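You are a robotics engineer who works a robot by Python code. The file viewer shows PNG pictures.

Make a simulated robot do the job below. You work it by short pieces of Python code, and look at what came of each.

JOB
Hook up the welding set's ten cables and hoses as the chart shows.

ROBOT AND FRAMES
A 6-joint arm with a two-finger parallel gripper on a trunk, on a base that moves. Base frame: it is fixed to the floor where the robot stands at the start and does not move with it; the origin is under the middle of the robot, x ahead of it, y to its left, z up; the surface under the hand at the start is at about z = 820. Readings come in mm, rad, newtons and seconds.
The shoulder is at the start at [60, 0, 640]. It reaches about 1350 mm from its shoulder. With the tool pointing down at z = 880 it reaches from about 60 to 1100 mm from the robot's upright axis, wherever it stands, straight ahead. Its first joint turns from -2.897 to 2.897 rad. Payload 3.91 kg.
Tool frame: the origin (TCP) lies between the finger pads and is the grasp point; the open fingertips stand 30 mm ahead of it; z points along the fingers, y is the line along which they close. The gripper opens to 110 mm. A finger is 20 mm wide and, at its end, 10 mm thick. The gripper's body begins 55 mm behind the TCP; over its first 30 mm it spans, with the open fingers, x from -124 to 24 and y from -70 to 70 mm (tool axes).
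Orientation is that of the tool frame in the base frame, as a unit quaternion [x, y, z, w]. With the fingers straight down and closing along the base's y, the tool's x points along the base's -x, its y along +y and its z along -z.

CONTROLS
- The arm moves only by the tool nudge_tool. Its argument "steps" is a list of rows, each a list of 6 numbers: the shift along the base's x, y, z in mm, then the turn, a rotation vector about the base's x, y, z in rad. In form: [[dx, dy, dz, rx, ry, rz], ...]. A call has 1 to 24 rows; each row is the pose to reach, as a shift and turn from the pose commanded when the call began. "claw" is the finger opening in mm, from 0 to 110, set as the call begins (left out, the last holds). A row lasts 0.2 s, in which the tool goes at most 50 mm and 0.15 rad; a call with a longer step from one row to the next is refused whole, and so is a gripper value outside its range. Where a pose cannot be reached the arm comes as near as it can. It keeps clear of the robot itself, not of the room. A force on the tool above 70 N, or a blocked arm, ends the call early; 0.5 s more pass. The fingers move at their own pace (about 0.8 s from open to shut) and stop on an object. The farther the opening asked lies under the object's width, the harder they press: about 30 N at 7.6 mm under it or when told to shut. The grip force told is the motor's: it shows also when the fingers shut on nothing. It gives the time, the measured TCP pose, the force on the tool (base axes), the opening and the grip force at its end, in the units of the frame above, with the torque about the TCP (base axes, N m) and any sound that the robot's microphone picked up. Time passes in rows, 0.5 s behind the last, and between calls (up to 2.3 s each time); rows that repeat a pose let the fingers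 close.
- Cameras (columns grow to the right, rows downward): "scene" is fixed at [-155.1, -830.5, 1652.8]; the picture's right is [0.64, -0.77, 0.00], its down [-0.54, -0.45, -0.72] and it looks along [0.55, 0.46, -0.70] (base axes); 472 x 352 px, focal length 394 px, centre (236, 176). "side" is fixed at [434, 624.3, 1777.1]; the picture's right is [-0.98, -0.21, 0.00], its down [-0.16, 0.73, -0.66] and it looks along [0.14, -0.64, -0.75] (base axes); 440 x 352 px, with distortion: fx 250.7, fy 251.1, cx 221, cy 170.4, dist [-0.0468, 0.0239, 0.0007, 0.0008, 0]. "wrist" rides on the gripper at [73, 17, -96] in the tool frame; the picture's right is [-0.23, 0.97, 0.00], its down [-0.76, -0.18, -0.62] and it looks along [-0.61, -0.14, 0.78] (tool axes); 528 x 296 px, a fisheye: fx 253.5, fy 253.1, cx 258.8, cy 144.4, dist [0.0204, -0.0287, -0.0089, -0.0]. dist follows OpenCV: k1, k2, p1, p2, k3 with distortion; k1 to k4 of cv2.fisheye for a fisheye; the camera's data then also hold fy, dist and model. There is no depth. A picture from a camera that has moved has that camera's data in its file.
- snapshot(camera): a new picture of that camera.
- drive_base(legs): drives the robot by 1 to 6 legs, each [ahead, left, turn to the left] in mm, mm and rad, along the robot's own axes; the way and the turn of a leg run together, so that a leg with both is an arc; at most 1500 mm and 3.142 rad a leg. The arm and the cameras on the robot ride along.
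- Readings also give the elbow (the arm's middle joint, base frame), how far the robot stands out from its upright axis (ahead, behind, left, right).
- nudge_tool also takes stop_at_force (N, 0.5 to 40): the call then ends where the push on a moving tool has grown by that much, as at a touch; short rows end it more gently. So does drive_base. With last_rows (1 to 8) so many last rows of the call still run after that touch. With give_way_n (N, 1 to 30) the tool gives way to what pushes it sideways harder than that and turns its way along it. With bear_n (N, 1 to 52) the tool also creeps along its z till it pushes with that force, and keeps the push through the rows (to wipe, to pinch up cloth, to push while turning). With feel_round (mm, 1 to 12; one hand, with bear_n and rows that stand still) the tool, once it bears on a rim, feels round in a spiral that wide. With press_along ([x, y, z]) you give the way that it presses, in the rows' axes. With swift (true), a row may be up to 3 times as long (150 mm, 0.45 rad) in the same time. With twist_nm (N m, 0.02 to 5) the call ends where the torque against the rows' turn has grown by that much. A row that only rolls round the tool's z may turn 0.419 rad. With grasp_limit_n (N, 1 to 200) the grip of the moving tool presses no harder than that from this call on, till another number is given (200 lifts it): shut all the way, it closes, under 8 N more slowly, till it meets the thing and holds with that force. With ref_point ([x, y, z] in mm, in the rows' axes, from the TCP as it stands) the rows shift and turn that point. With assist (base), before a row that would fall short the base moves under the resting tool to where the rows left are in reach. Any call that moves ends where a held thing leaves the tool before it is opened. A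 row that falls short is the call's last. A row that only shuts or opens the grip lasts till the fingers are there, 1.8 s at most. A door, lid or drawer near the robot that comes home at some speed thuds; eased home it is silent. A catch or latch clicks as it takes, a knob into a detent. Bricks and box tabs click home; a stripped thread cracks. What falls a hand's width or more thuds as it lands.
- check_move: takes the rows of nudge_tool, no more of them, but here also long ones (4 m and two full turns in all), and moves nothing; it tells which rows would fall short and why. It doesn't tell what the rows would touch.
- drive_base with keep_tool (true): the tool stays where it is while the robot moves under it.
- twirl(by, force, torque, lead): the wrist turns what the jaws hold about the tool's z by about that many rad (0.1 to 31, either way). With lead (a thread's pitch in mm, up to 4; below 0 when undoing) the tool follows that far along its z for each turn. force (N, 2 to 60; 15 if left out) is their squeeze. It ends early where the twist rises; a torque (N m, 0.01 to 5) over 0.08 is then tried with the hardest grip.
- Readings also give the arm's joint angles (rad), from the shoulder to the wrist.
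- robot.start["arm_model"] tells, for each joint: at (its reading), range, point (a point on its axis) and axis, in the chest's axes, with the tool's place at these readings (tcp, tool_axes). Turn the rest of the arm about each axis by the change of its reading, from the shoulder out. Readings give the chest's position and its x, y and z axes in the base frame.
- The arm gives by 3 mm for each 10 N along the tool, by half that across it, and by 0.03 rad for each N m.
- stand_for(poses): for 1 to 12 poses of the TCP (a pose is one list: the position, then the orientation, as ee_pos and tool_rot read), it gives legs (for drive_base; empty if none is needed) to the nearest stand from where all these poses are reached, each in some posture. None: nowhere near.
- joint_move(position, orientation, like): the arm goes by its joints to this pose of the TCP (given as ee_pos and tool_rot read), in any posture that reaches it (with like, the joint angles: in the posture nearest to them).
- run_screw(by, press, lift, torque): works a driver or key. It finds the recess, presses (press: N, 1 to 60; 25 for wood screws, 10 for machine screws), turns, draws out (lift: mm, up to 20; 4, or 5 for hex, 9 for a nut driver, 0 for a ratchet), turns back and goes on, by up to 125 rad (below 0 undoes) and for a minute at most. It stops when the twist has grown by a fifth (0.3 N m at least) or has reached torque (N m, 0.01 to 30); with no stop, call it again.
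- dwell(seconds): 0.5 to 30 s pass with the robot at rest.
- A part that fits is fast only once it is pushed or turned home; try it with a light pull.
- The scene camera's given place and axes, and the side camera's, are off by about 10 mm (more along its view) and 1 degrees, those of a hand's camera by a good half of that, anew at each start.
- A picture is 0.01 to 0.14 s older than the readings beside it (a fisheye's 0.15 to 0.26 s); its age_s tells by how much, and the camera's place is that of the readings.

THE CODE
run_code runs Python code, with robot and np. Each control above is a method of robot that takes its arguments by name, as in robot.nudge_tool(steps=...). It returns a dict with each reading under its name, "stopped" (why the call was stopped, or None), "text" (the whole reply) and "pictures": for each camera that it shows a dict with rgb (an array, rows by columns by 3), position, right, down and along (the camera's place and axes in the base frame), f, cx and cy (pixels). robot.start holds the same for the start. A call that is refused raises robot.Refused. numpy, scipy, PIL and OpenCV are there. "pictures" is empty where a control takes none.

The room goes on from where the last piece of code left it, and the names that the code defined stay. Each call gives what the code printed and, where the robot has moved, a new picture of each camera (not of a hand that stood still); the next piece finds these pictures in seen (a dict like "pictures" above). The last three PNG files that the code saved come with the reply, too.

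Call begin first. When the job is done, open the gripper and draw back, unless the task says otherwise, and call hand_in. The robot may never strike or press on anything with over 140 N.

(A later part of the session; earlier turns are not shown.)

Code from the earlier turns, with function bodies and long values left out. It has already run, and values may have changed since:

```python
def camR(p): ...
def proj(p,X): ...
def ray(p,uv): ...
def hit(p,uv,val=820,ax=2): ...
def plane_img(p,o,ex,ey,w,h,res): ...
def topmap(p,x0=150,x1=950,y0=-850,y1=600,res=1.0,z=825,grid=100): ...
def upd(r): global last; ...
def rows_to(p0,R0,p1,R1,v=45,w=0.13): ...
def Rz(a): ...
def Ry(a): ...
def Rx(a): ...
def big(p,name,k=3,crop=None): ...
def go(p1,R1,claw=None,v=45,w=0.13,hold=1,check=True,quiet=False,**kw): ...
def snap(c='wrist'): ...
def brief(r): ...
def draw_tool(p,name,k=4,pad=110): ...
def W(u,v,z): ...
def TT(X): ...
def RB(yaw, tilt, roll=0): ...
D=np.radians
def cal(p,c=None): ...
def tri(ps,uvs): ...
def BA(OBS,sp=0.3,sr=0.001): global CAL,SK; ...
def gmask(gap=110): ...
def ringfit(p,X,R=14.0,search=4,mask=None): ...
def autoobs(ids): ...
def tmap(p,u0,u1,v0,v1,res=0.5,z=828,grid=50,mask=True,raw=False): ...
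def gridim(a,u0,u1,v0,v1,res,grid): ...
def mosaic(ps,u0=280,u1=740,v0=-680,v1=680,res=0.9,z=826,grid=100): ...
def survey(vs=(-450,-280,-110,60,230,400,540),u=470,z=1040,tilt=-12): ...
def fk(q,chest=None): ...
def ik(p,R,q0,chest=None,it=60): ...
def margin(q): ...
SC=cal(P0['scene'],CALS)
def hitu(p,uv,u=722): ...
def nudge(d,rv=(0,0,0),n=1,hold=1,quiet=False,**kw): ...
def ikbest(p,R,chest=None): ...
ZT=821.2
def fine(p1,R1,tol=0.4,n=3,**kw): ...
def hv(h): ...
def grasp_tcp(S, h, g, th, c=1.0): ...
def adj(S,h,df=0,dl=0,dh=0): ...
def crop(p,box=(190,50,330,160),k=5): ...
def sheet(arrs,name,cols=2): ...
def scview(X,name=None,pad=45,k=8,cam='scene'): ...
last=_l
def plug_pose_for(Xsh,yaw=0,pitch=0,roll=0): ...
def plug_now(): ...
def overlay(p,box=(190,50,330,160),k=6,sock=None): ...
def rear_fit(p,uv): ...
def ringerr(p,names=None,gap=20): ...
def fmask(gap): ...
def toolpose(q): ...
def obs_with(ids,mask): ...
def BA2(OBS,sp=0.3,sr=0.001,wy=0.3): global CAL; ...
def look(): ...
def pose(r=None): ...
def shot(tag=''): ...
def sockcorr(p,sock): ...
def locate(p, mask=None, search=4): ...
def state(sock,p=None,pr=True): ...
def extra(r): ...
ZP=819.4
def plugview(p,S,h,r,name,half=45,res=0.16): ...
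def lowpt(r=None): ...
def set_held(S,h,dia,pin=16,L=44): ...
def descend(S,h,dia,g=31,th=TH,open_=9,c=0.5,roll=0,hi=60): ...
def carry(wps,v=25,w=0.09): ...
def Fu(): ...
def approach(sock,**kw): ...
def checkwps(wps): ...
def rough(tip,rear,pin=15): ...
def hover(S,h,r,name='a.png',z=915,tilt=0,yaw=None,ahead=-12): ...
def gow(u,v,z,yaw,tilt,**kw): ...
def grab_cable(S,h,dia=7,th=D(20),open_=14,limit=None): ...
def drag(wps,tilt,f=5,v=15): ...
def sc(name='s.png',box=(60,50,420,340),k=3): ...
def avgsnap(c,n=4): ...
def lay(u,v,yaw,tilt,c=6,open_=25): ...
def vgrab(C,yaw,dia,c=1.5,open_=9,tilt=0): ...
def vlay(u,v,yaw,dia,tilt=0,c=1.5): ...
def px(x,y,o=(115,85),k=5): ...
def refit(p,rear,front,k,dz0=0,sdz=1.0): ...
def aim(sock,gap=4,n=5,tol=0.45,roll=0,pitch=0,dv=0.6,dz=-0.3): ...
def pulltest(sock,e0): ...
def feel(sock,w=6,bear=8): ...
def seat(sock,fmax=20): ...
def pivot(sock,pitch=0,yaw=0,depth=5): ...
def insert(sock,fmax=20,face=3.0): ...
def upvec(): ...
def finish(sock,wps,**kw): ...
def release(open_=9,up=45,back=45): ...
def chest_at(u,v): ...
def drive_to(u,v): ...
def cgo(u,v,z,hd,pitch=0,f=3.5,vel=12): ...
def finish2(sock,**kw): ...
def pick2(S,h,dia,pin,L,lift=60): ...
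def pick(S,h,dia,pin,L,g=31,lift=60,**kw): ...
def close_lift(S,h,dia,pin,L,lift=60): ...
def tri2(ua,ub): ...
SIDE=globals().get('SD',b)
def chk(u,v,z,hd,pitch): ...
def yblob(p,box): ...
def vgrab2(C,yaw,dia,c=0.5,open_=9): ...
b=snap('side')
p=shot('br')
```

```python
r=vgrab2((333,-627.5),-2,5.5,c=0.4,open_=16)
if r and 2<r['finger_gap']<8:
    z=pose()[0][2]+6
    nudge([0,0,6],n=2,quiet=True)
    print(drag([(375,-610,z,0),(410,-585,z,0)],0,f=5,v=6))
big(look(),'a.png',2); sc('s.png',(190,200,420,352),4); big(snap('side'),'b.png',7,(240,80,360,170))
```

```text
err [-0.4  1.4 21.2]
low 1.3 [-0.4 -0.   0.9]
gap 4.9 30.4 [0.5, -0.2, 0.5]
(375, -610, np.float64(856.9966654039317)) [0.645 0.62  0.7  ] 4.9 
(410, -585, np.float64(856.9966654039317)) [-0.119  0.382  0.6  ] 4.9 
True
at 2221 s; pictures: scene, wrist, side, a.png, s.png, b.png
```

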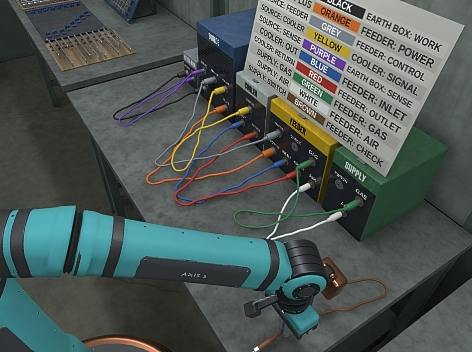

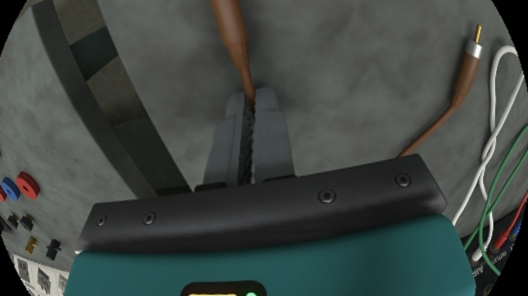

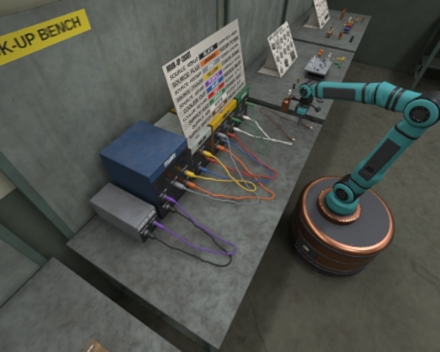

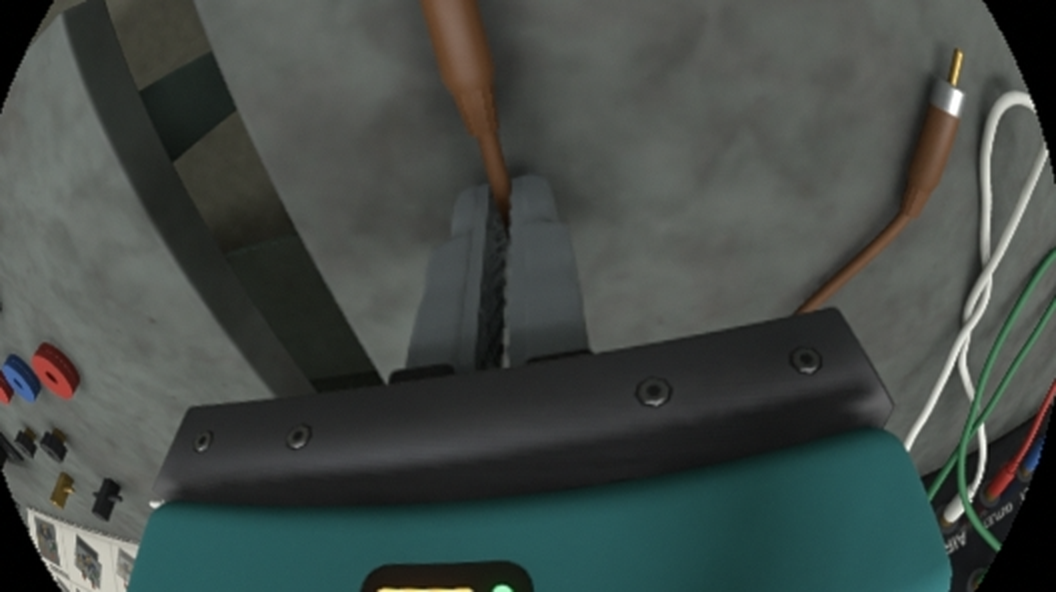

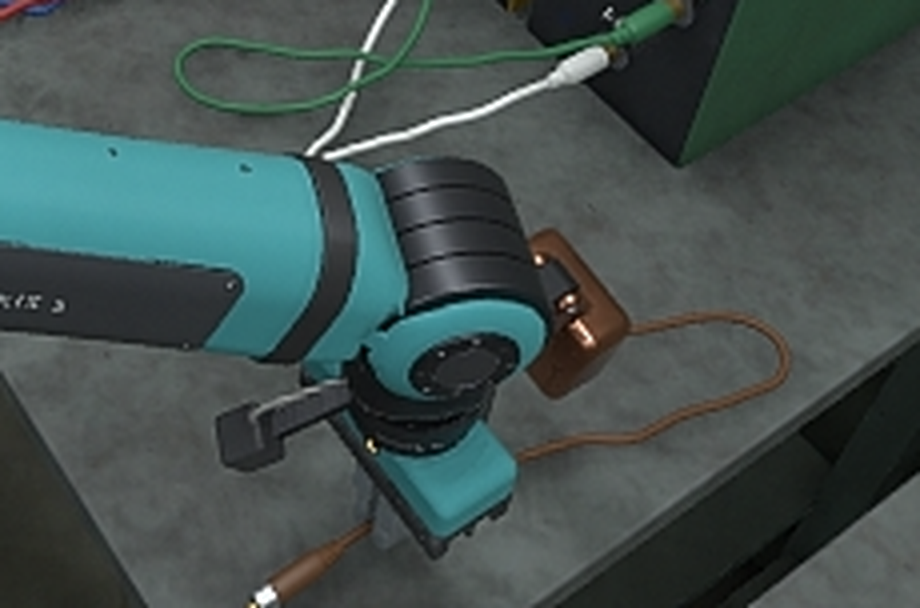

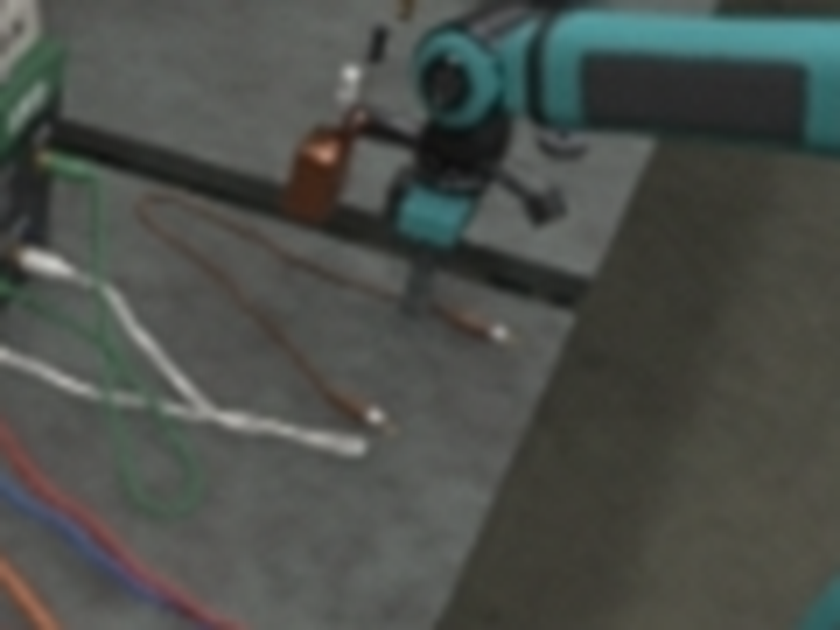

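```python
print(drag([(425,-570,900,-8),(440,-500,945,-20)],0,f=5,v=6))
upd(robot.dwell(seconds=2))
big(look(),'a.png',2); sc('s.png',(190,200,420,352),4); big(snap('side'),'b.png',7,(240,80,360,170))
```

```text
(425, -570, 900) [-0.56   0.454  0.   ] 4.9 
(440, -500, 945) [ 0.679 -0.836  0.7  ] 4.9 
True
at 2229 s; pictures: scene, wrist, side, a.png, s.png, b.png
```

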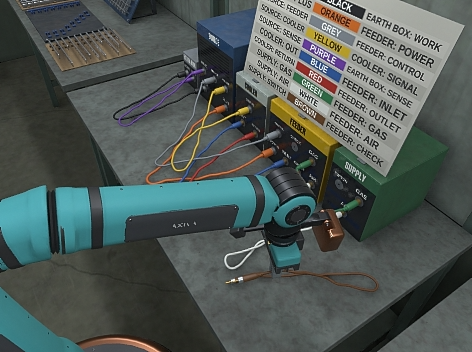

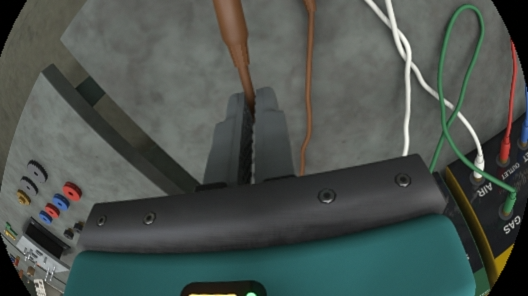

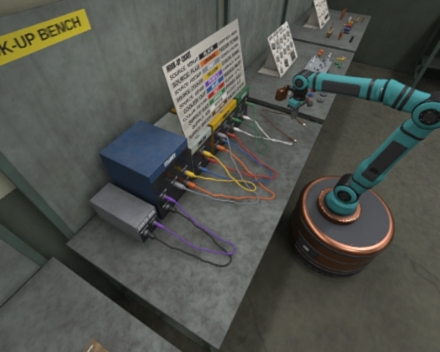

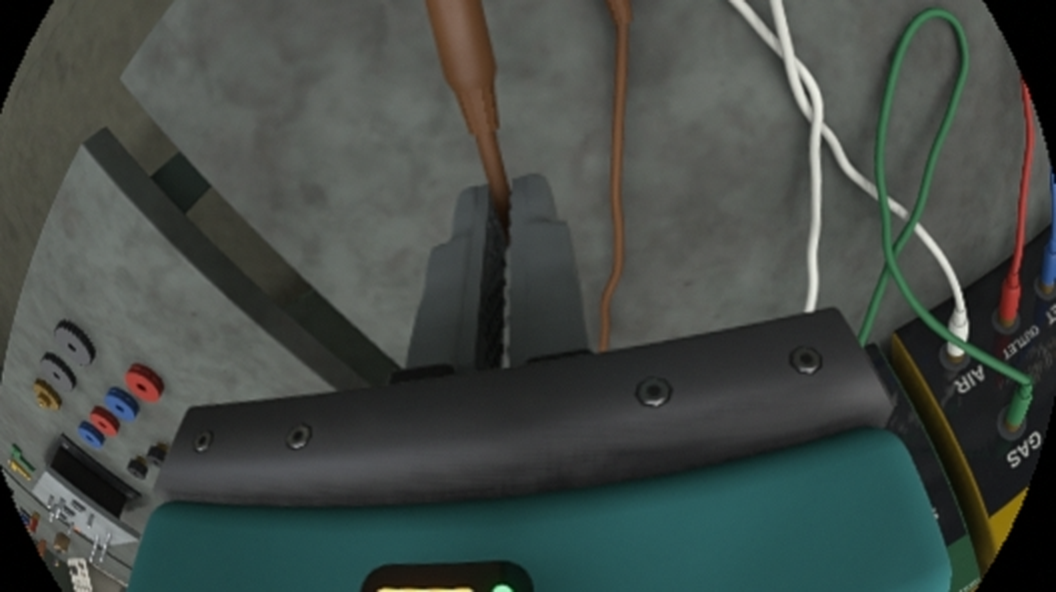

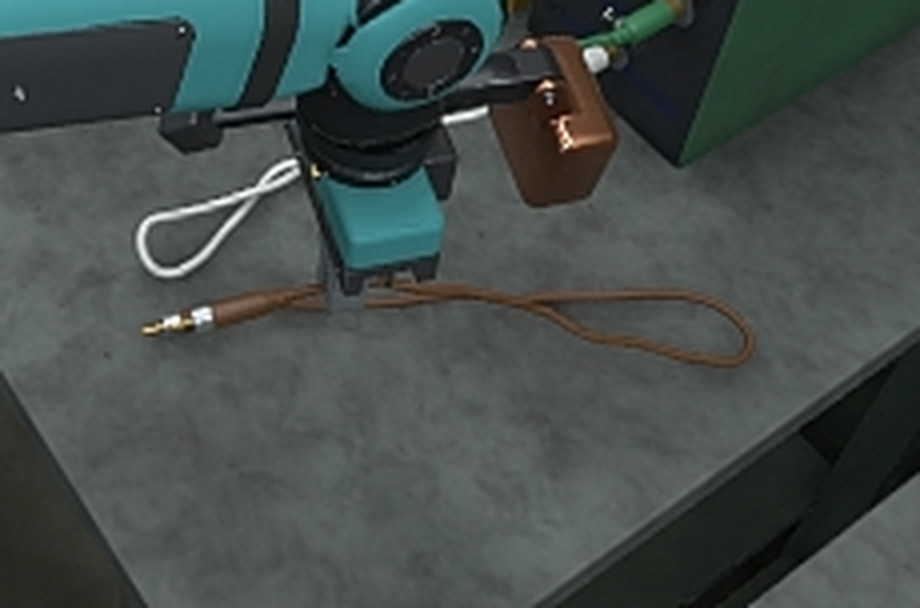

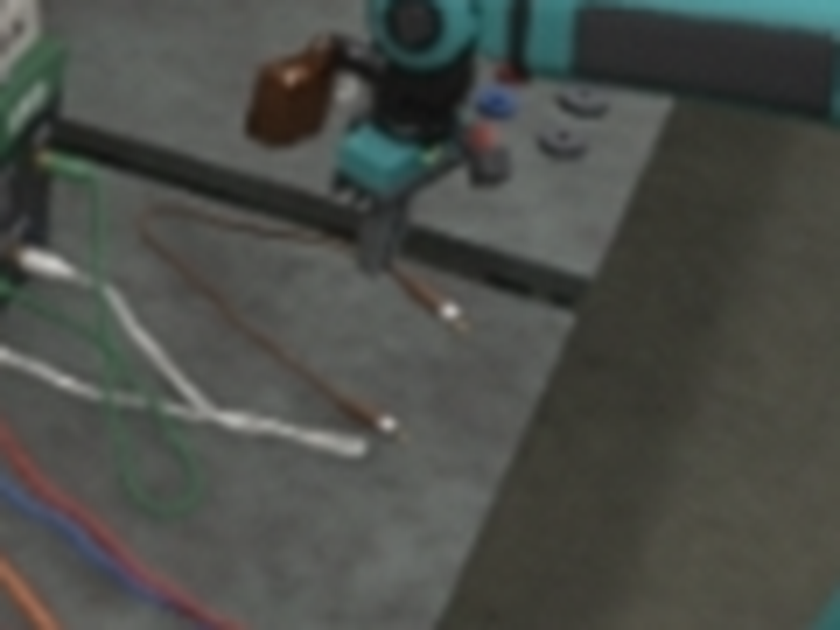

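```python
for (u,v,z,yw,tl) in [(520,-530,1150,-35,0),(530,-540,1280,-100,0),(540,-540,1380,-160,-25),(580,-540,1560,-165,-65),(650,-540,1500,-165,-65),(560,-540,1350,-165,-40),(480,-520,1150,-165,-20),(560,-560,950,-170,0),(610,-590,860,-170,0)]:
    q=ikbest(W(u,v,z),RB(D(yw),D(tl))); print((u,v,z,yw,tl),None if q is None else (np.round(q,2),round(margin(q),2)))
print(drag([(490,-520,1050,-25),(520,-530,1170,-40),(530,-540,1280,-100)],0,f=4,v=14))
upd(robot.dwell(seconds=1))
sc('s.png',(190,100,440,352),3); big(snap('side'),'b.png',6,(230,30,370,170)); print(last['joint angles'])
```

```text
(520, -530, 1150, -35, 0) (array([ 0.55, -0.09,  0.  ,  1.53,  0.  ,  1.71,  0.38]), np.float64(0.3))
(530, -540, 1280, -100, 0) (array([0.57, 0.01, 0.  , 1.17, 0.  , 1.96, 1.5 ]), np.float64(0.04))
(540, -540, 1380, -160, -25) (array([ 0.66, -0.01,  0.  ,  1.01,  0.28,  1.78,  2.56]), np.float64(0.22))
(580, -540, 1560, -165, -65) (array([0.75, 0.05, 0.  , 0.75, 0.63, 1.37, 2.66]), np.float64(0.34))
(650, -540, 1500, -165, -65) (array([0.69, 0.06, 0.  , 0.89, 0.61, 1.22, 2.6 ]), np.float64(0.4))
(560, -540, 1350, -165, -40) (array([ 0.69, -0.11,  0.  ,  1.25,  0.4 ,  1.42,  2.57]), np.float64(0.44))
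(480, -520, 1150, -165, -20) (array([ 0.63, -0.27,  0.  ,  1.7 ,  0.19,  1.41,  2.56]), np.float64(0.44))
(560, -560, 950, -170, 0) (array([ 0.59, -0.03,  0.  ,  1.83,  0.  ,  1.34,  2.7 ]), np.float64(0.3))
(610, -590, 860, -170, 0) (array([0.61, 0.1 , 0.  , 1.85, 0.  , 1.19, 2.67]), np.float64(0.33))
(490, -520, 1050) [ 1.097 -0.496 -2.3  ] 4.9 
(520, -530, 1170) [-0.268  0.859 -0.5  ] 4.9 
(530, -540, 1280) [-0.615 -0.715 -1.1  ] 4.9 
True
[0.567, 0.0, 0.0, 1.171, 0.0, 1.963, 1.501]
at 2247 s; pictures: scene, wrist, side, s.png, b.png
```

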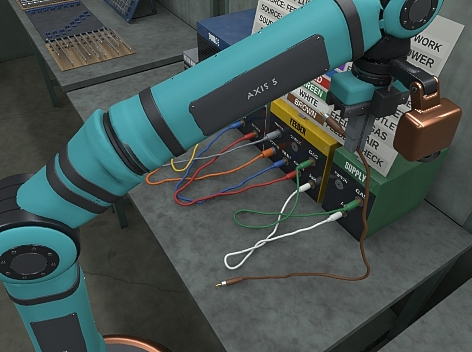

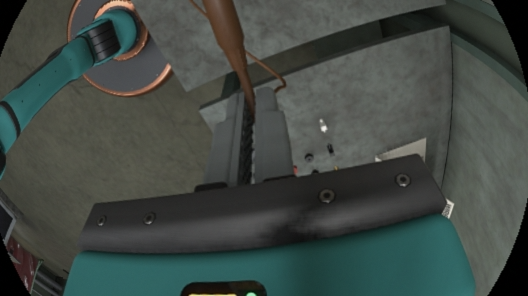

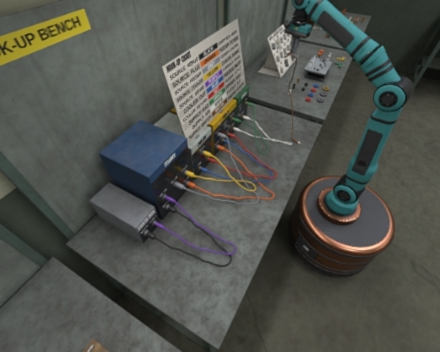

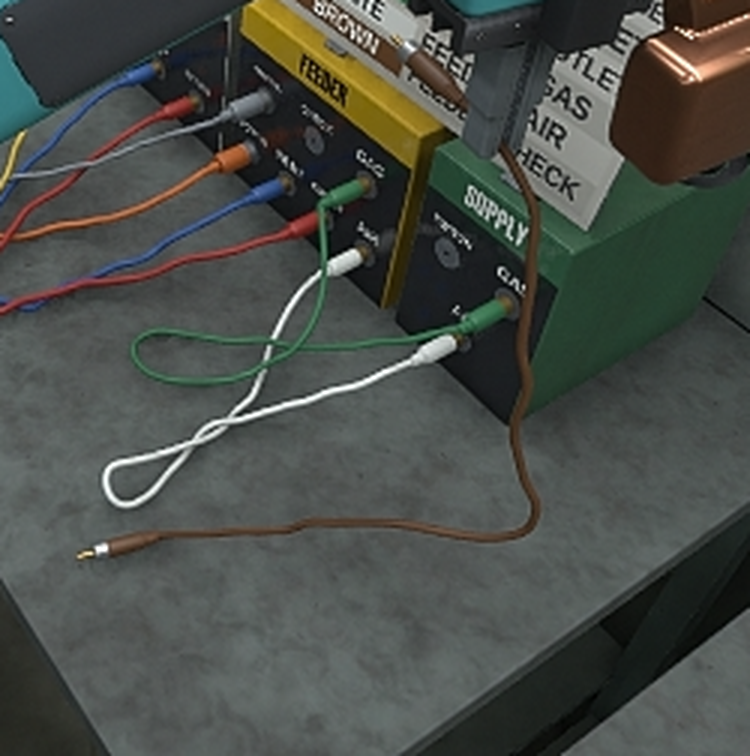

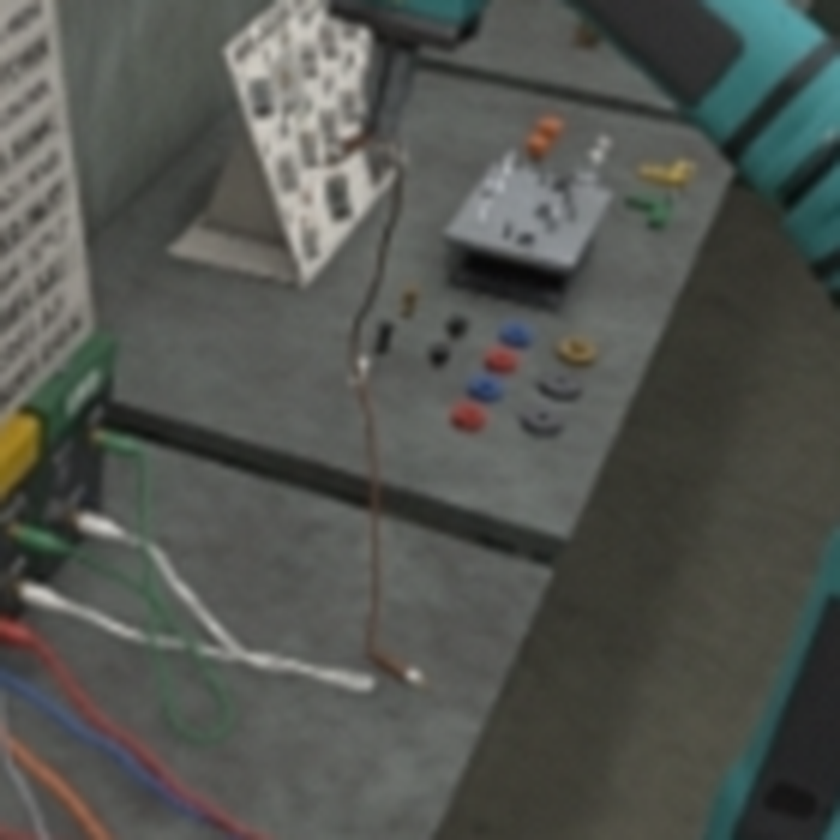

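```python
def dg(u,v,z,yw,tl,f=4,vel=12):
    r=go(W(u,v,z),RB(D(yw),D(tl)),v=vel,w=0.06,hold=0,quiet=True,stop_at_force=f)
    print((u,v,z),np.round(TT(r['wrist_force']),1),r['finger_gap'],extra(r)); return not r['stopped']
ok=dg(520,-520,1370,-155,-25) and dg(500,-500,1470,-165,-55) and dg(520,-510,1580,-165,-65,vel=8)
upd(robot.dwell(seconds=4))
a=snap('scene'); b=snap('side')
big(a,'a.png',3,(190,60,440,352)); big(b,'b.png',6,(230,30,370,170)); print(last['joint angles'])
```

```text
(520, -520, 1370) [-0.  -0.2 -1.2] 4.9 
(500, -500, 1470) [-0.5 -0.1  0.4] 4.9 
(520, -510, 1580) [-0.2 -0.6 -0.1] 4.9 
[0.74, -0.04, 0.0, 0.791, 0.62, 1.398, 2.688]
at 2267 s; pictures: scene, wrist, side, a.png, b.png
```

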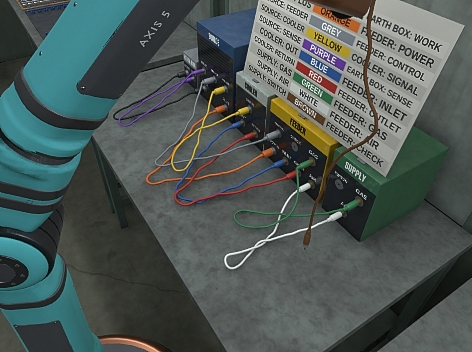

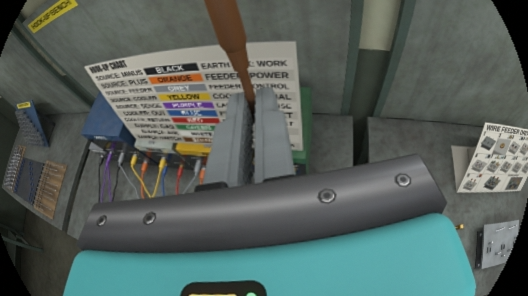

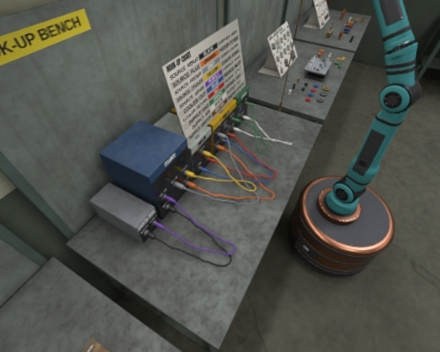

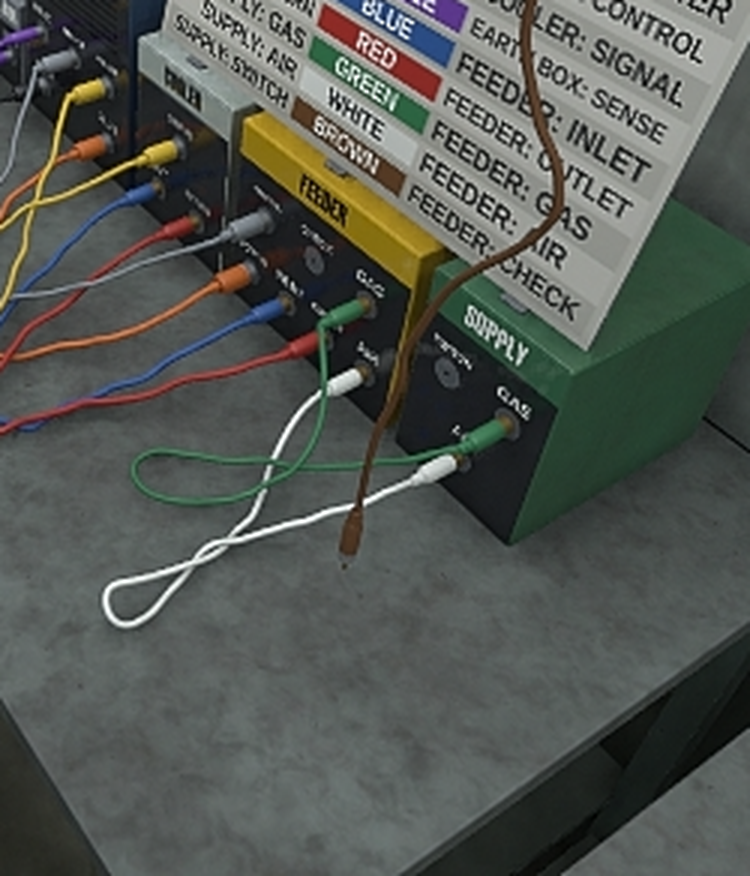

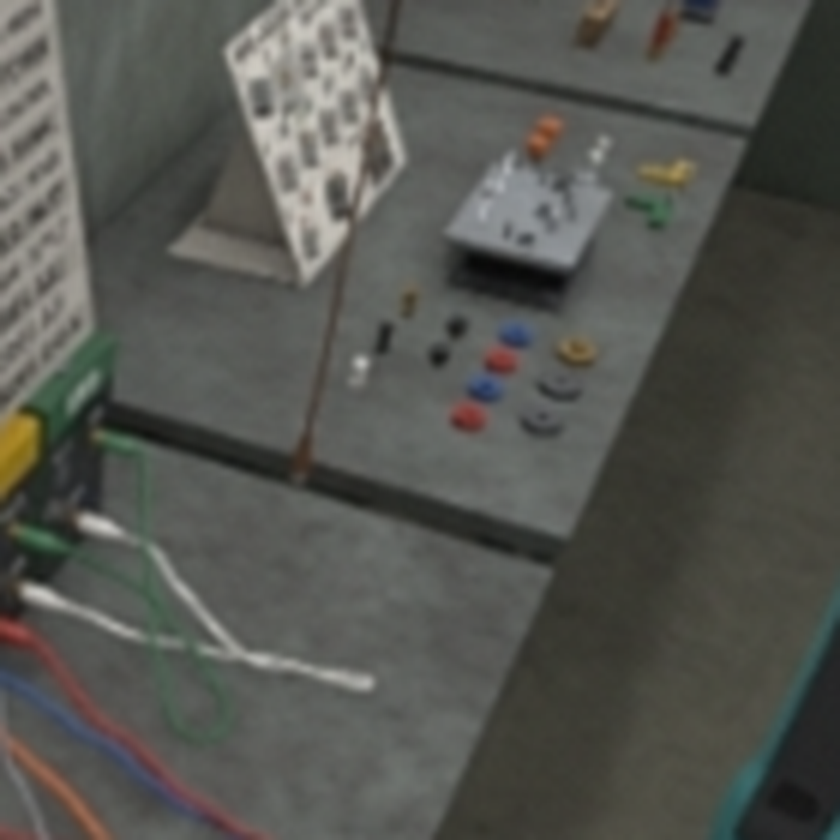

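```python
print('tip',np.round(TT(tri2((190+345/3-.3,60+567/3-.3),(230+297/6-.4,30+490/6-.4)))))
# apex: intersect the scene ray with the side-view curve
import itertools
curve=[(300,440),(320,370),(340,280),(355,200),(375,110),(395,10)]
for ua in [(190+560/3,60+200/3),(190+430/3,60+310/3)]:
    best=None
    for i in range(len(curve)-1):
        for t in np.linspace(0,1,20):
            c=np.array(curve[i])*(1-t)+np.array(curve[i+1])*t; ub=(230+c[0]/6-.4,30+c[1]/6-.4)
            X=tri2(ua,ub); e=np.linalg.norm(proj(SC,X)[0]-ua)
            if best is None or e<best[0]: best=(e,np.round(TT(X)))
    print(best)
```

```text
tip [ 530. -488.  921.]
(np.float64(0.3389963425469797), array([ 546., -556., 1295.]))
(np.float64(0.31221868894968213), array([ 534., -504., 1188.]))
at 2267 s; pictures: none, as the robot has not moved
```

```python
ok=dg(600,-548,1560,-165,-65,vel=5) and dg(650,-552,1510,-165,-65,vel=4)
upd(robot.dwell(seconds=3))
ok=ok and dg(645,-552,1474,-165,-65,vel=4) and dg(590,-545,1435,-165,-60,vel=6) and dg(510,-530,1360,-165,-50,vel=8)
upd(robot.dwell(seconds=1))
a=snap('scene'); b=snap('side')
big(a,'a.png',3,(190,60,440,352)); big(b,'b.png',6,(220,30,360,170)); print(last['joint angles'])
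```

```text
(600, -548, 1560) [-0.6 -0.3 -1.1] 4.9 
(650, -552, 1510) [-0.8 -0.1 -0.5] 4.9 
(645, -552, 1474) [ 0.1  0.8 -1.2] 4.9 
(590, -545, 1435) [-0.1  0.3  0.2] 4.9 
(510, -530, 1360) [ 0.2 -0.3  0.8] 4.9 
[0.752, -0.241, 0.0, 1.391, 0.543, 1.293, 2.485]
at 2292 s; pictures: scene, wrist, side, a.png, b.png
```

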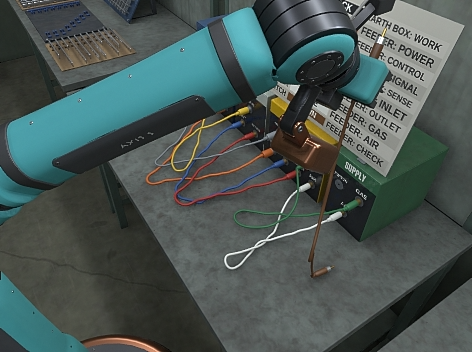

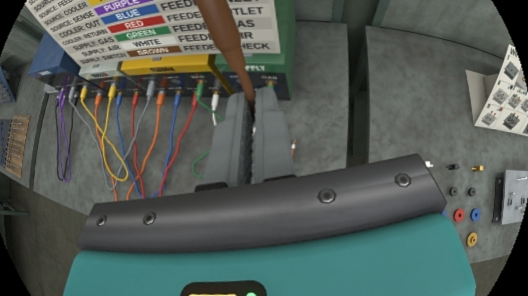

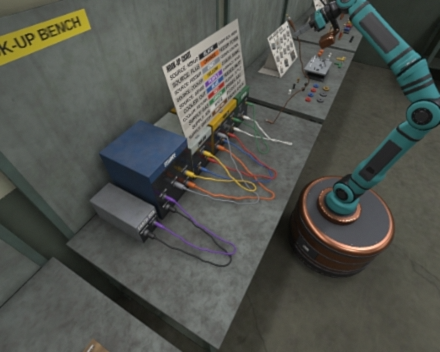

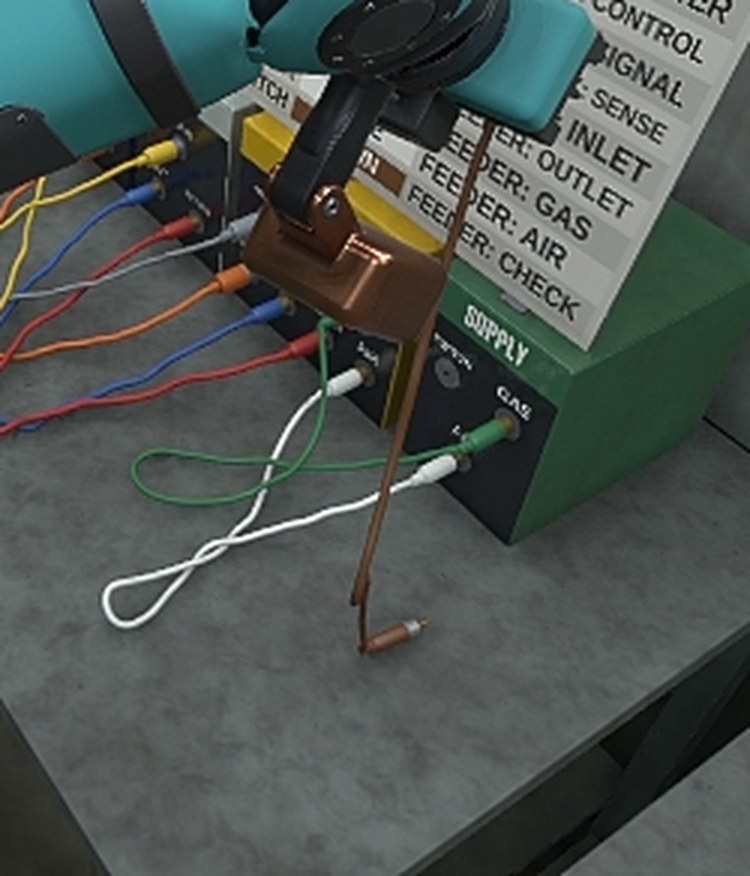

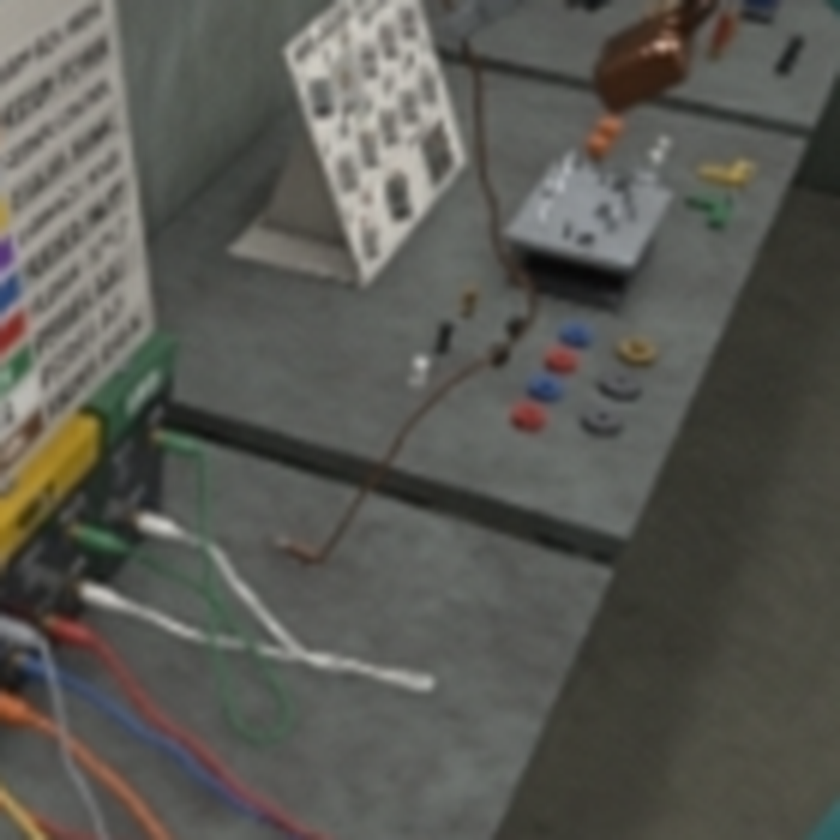

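```python
ok=dg(490,-535,1270,-165,-40,vel=8) and dg(490,-550,1170,-168,-30,vel=8)
sc('s0.png',(190,120,440,352),3)
ok=ok and dg(525,-575,1070,-172,-20,vel=8) and dg(565,-595,960,-175,-8,vel=8)
upd(robot.dwell(seconds=1))
a=snap('scene'); b=snap('side')
big(a,'a.png',3,(190,120,440,352)); big(b,'b.png',6,(220,60,360,170)); print(last['joint angles'])
```

```text
(490, -535, 1270) [ 0.8 -0.3 -1.5] 4.9 
(490, -550, 1170) [ 0.6 -0.6 -1.6] 4.9 
(525, -575, 1070) [0.2 0.3 0. ] 4.9 
(565, -595, 960) [ 0.5  0.8 -0.8] 4.9 
[0.658, -0.058, 0.0, 1.838, 0.054, 1.232, 2.697]
at 2313 s; pictures: scene, wrist, side, s0.png, a.png, b.png
```

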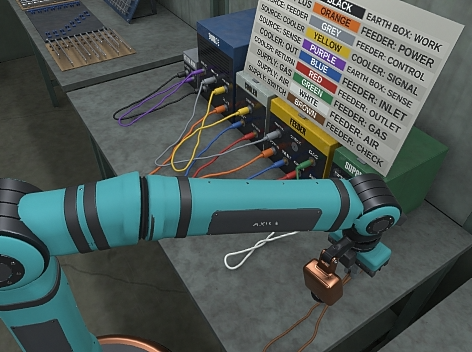

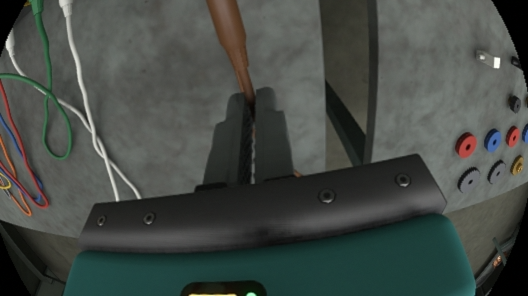

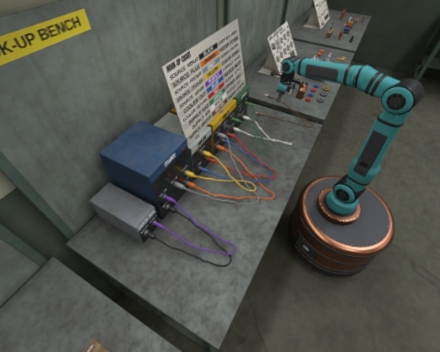

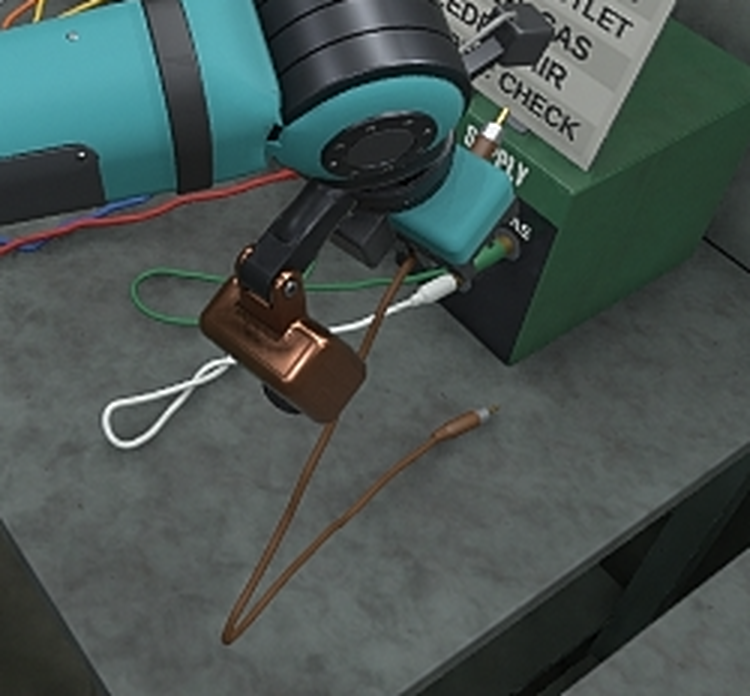

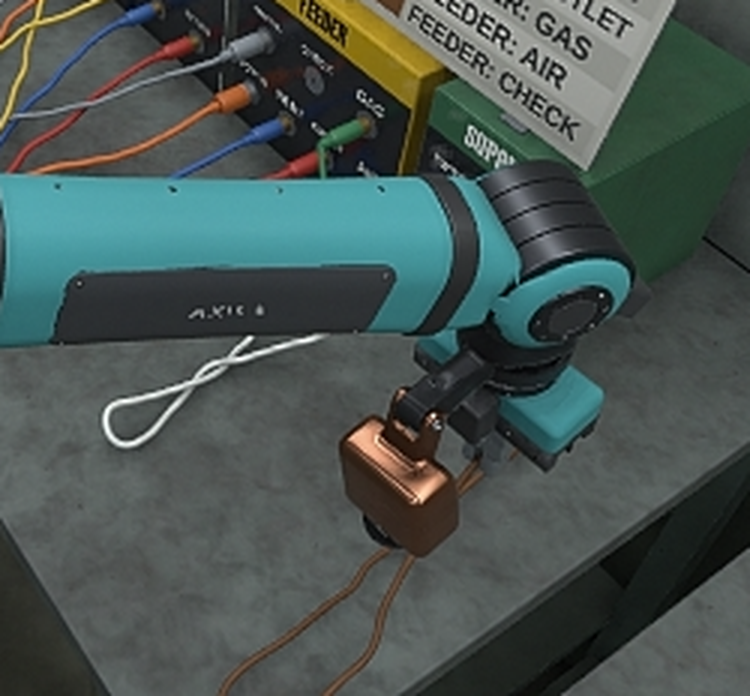

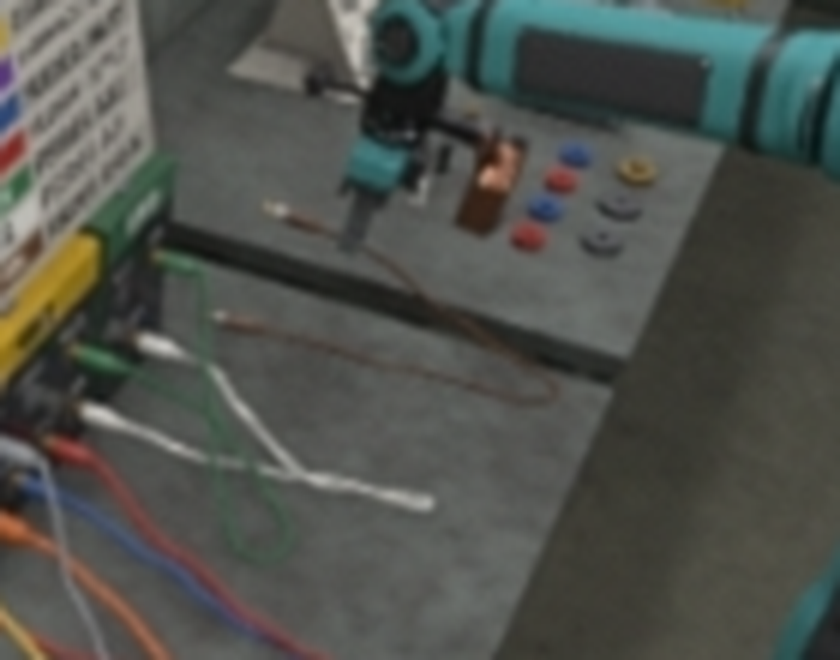

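```python
for nm,c in [('tip1',(215,317)),('boot1',(270,330)),('apex',(558,390)),('white tip',(433,503))]:
    print(nm,np.round(TT(hit(SIDE,(220+c[0]/6-.4,60+c[1]/6-.4),826)[0])))
for nm,c in [('tip1',(497,410)),('boot1',(435,437))]:
    print(nm,np.round(TT(hit(SC,(190+c[0]/3-.3,120+c[1]/3-.3),826)[0])))
ok=dg(590,-610,910,-178,0,vel=6)
p=shot('x'); tmap(p,500,720,-680,-460,0.3,z=ZP+7,grid=20,mask=False).save('a.png'); big(p,'b.png',2)
```

```text
tip1 [ 690. -536.  826.]
boot1 [ 630. -543.  826.]
apex [ 338. -596.  826.]
white tip [ 393. -371.  826.]
tip1 [ 680. -528.  826.]
boot1 [ 616. -520.  826.]
(590, -610, 910) [ 0.4 -0.9 -0.4] 4.9
at 2317 s; pictures: scene, wrist, side, a.png, b.png
```

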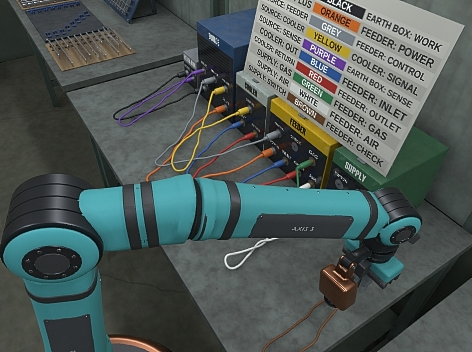

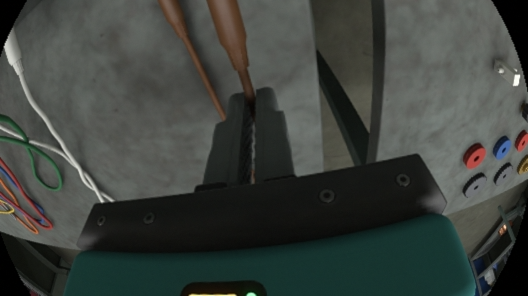

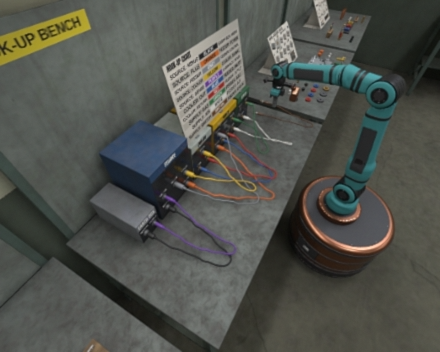

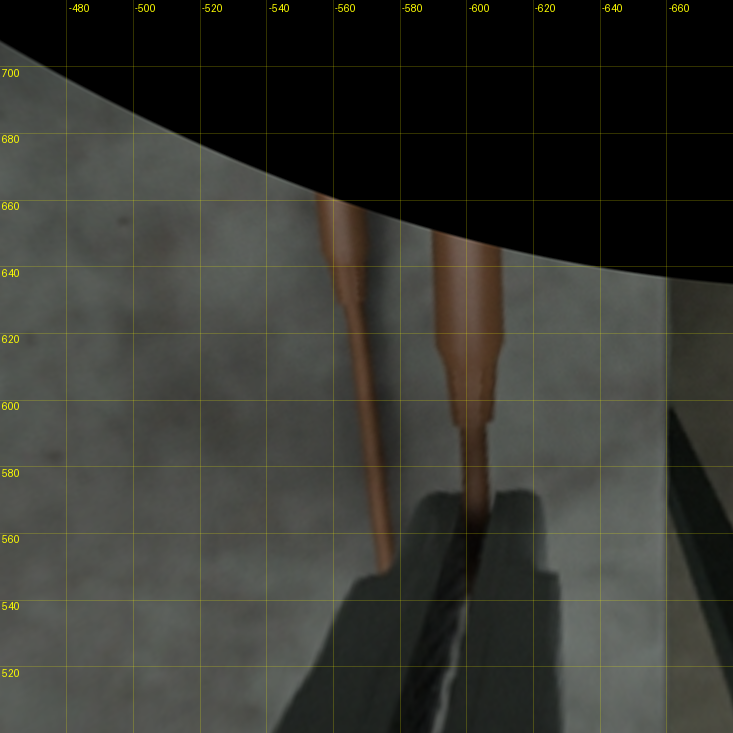

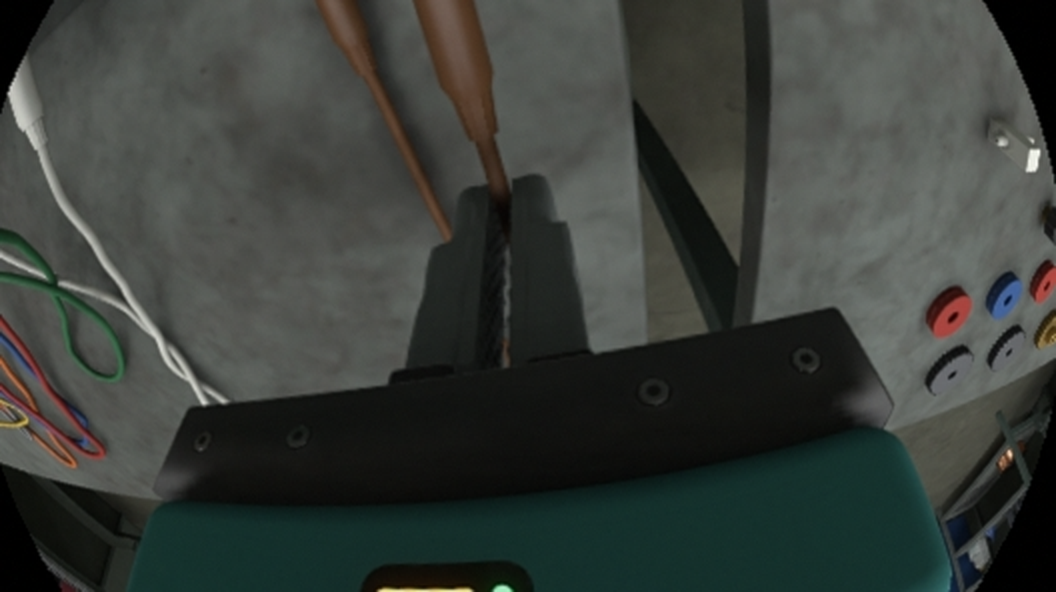

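```python
dg(590,-607,862,-178,0,vel=4); go(W(590,-607,854),RB(D(-178),0),v=2,quiet=True,stop_at_force=3); print(lowpt()[2]-ZT)
nudge([0,0,0],hold=5,claw=13,quiet=True); a=look()
nudge([0,0,25],n=5,quiet=True); nudge([0,0,90],n=4,quiet=True)
gow(540,-580,1000,-90,0); gow(540,-570,1000,0,0,claw=110)
S,h=(680,-557),D(7)
hover(S,h,7,'b.png',z=945,ahead=-70)
p=shot('x'); tmap(p,540,730,-680,-490,0.25,z=ZP+7,grid=20).save('a.png'); sc('s.png',(190,120,440,352),3)
```

```text
(590, -607, 862) [ 0.4  0.2 -0.4] 4.9 
2.6508617993222288
at 2333 s; pictures: scene, wrist, side, b.png, a.png, s.png
```

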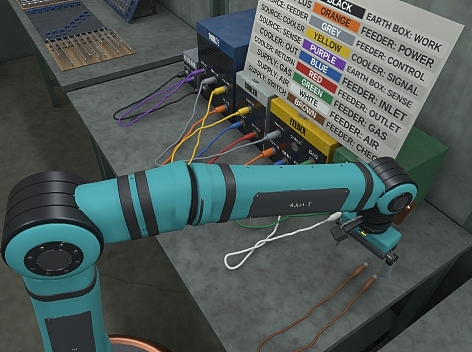

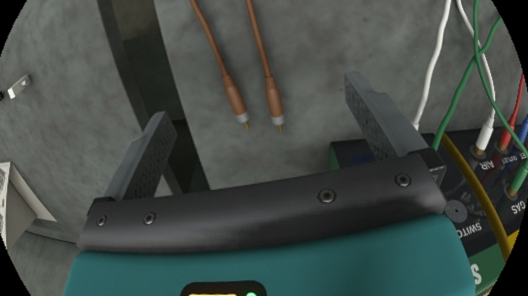

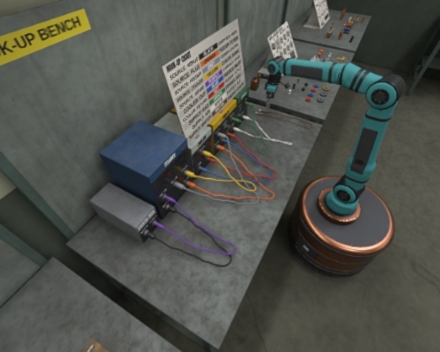

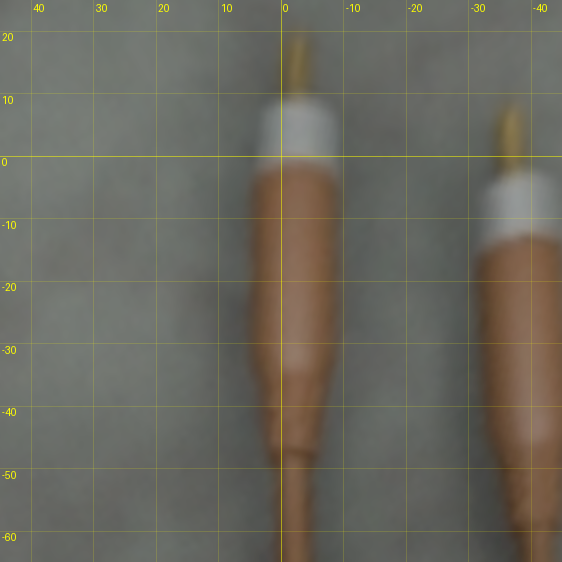

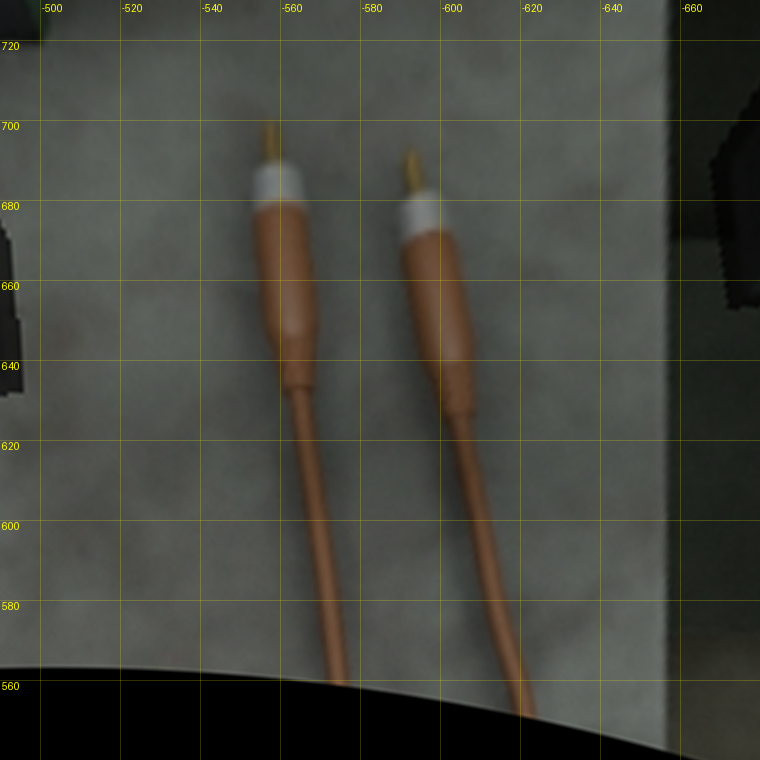

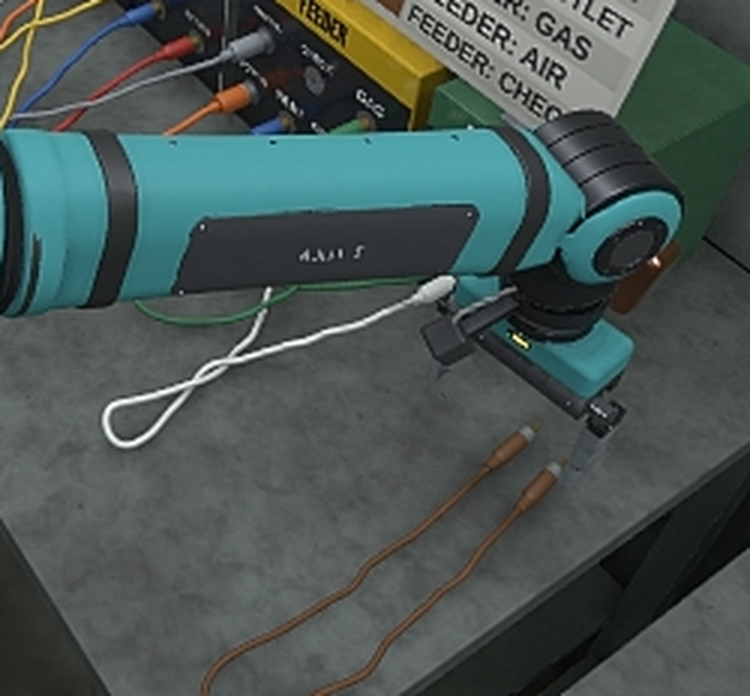

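```python
S,h=adj(S,h,5.3,-2.5,-0.7)
gow(590,-565,960,5,30,claw=22)
print(pick(S,h,14,12.5,40,g=29,c=0.0,open_=8))
```

```text
err [ 1.371 -0.243 -0.475] low -0.5 F [0.3, 0.1, -0.3] [-0.02, 0.01, 0.0] q [0.674, -0.049, 0.0, 2.197, 1.23, 0.391, -1.501]
low -0.5
held [-11.535   0.7    47.699] 51.89771125602134
gap 12.2 29.8 [-0.3, -0.4, -0.9] 
True
at 2346 s; pictures: scene, wrist, side, a.png
```

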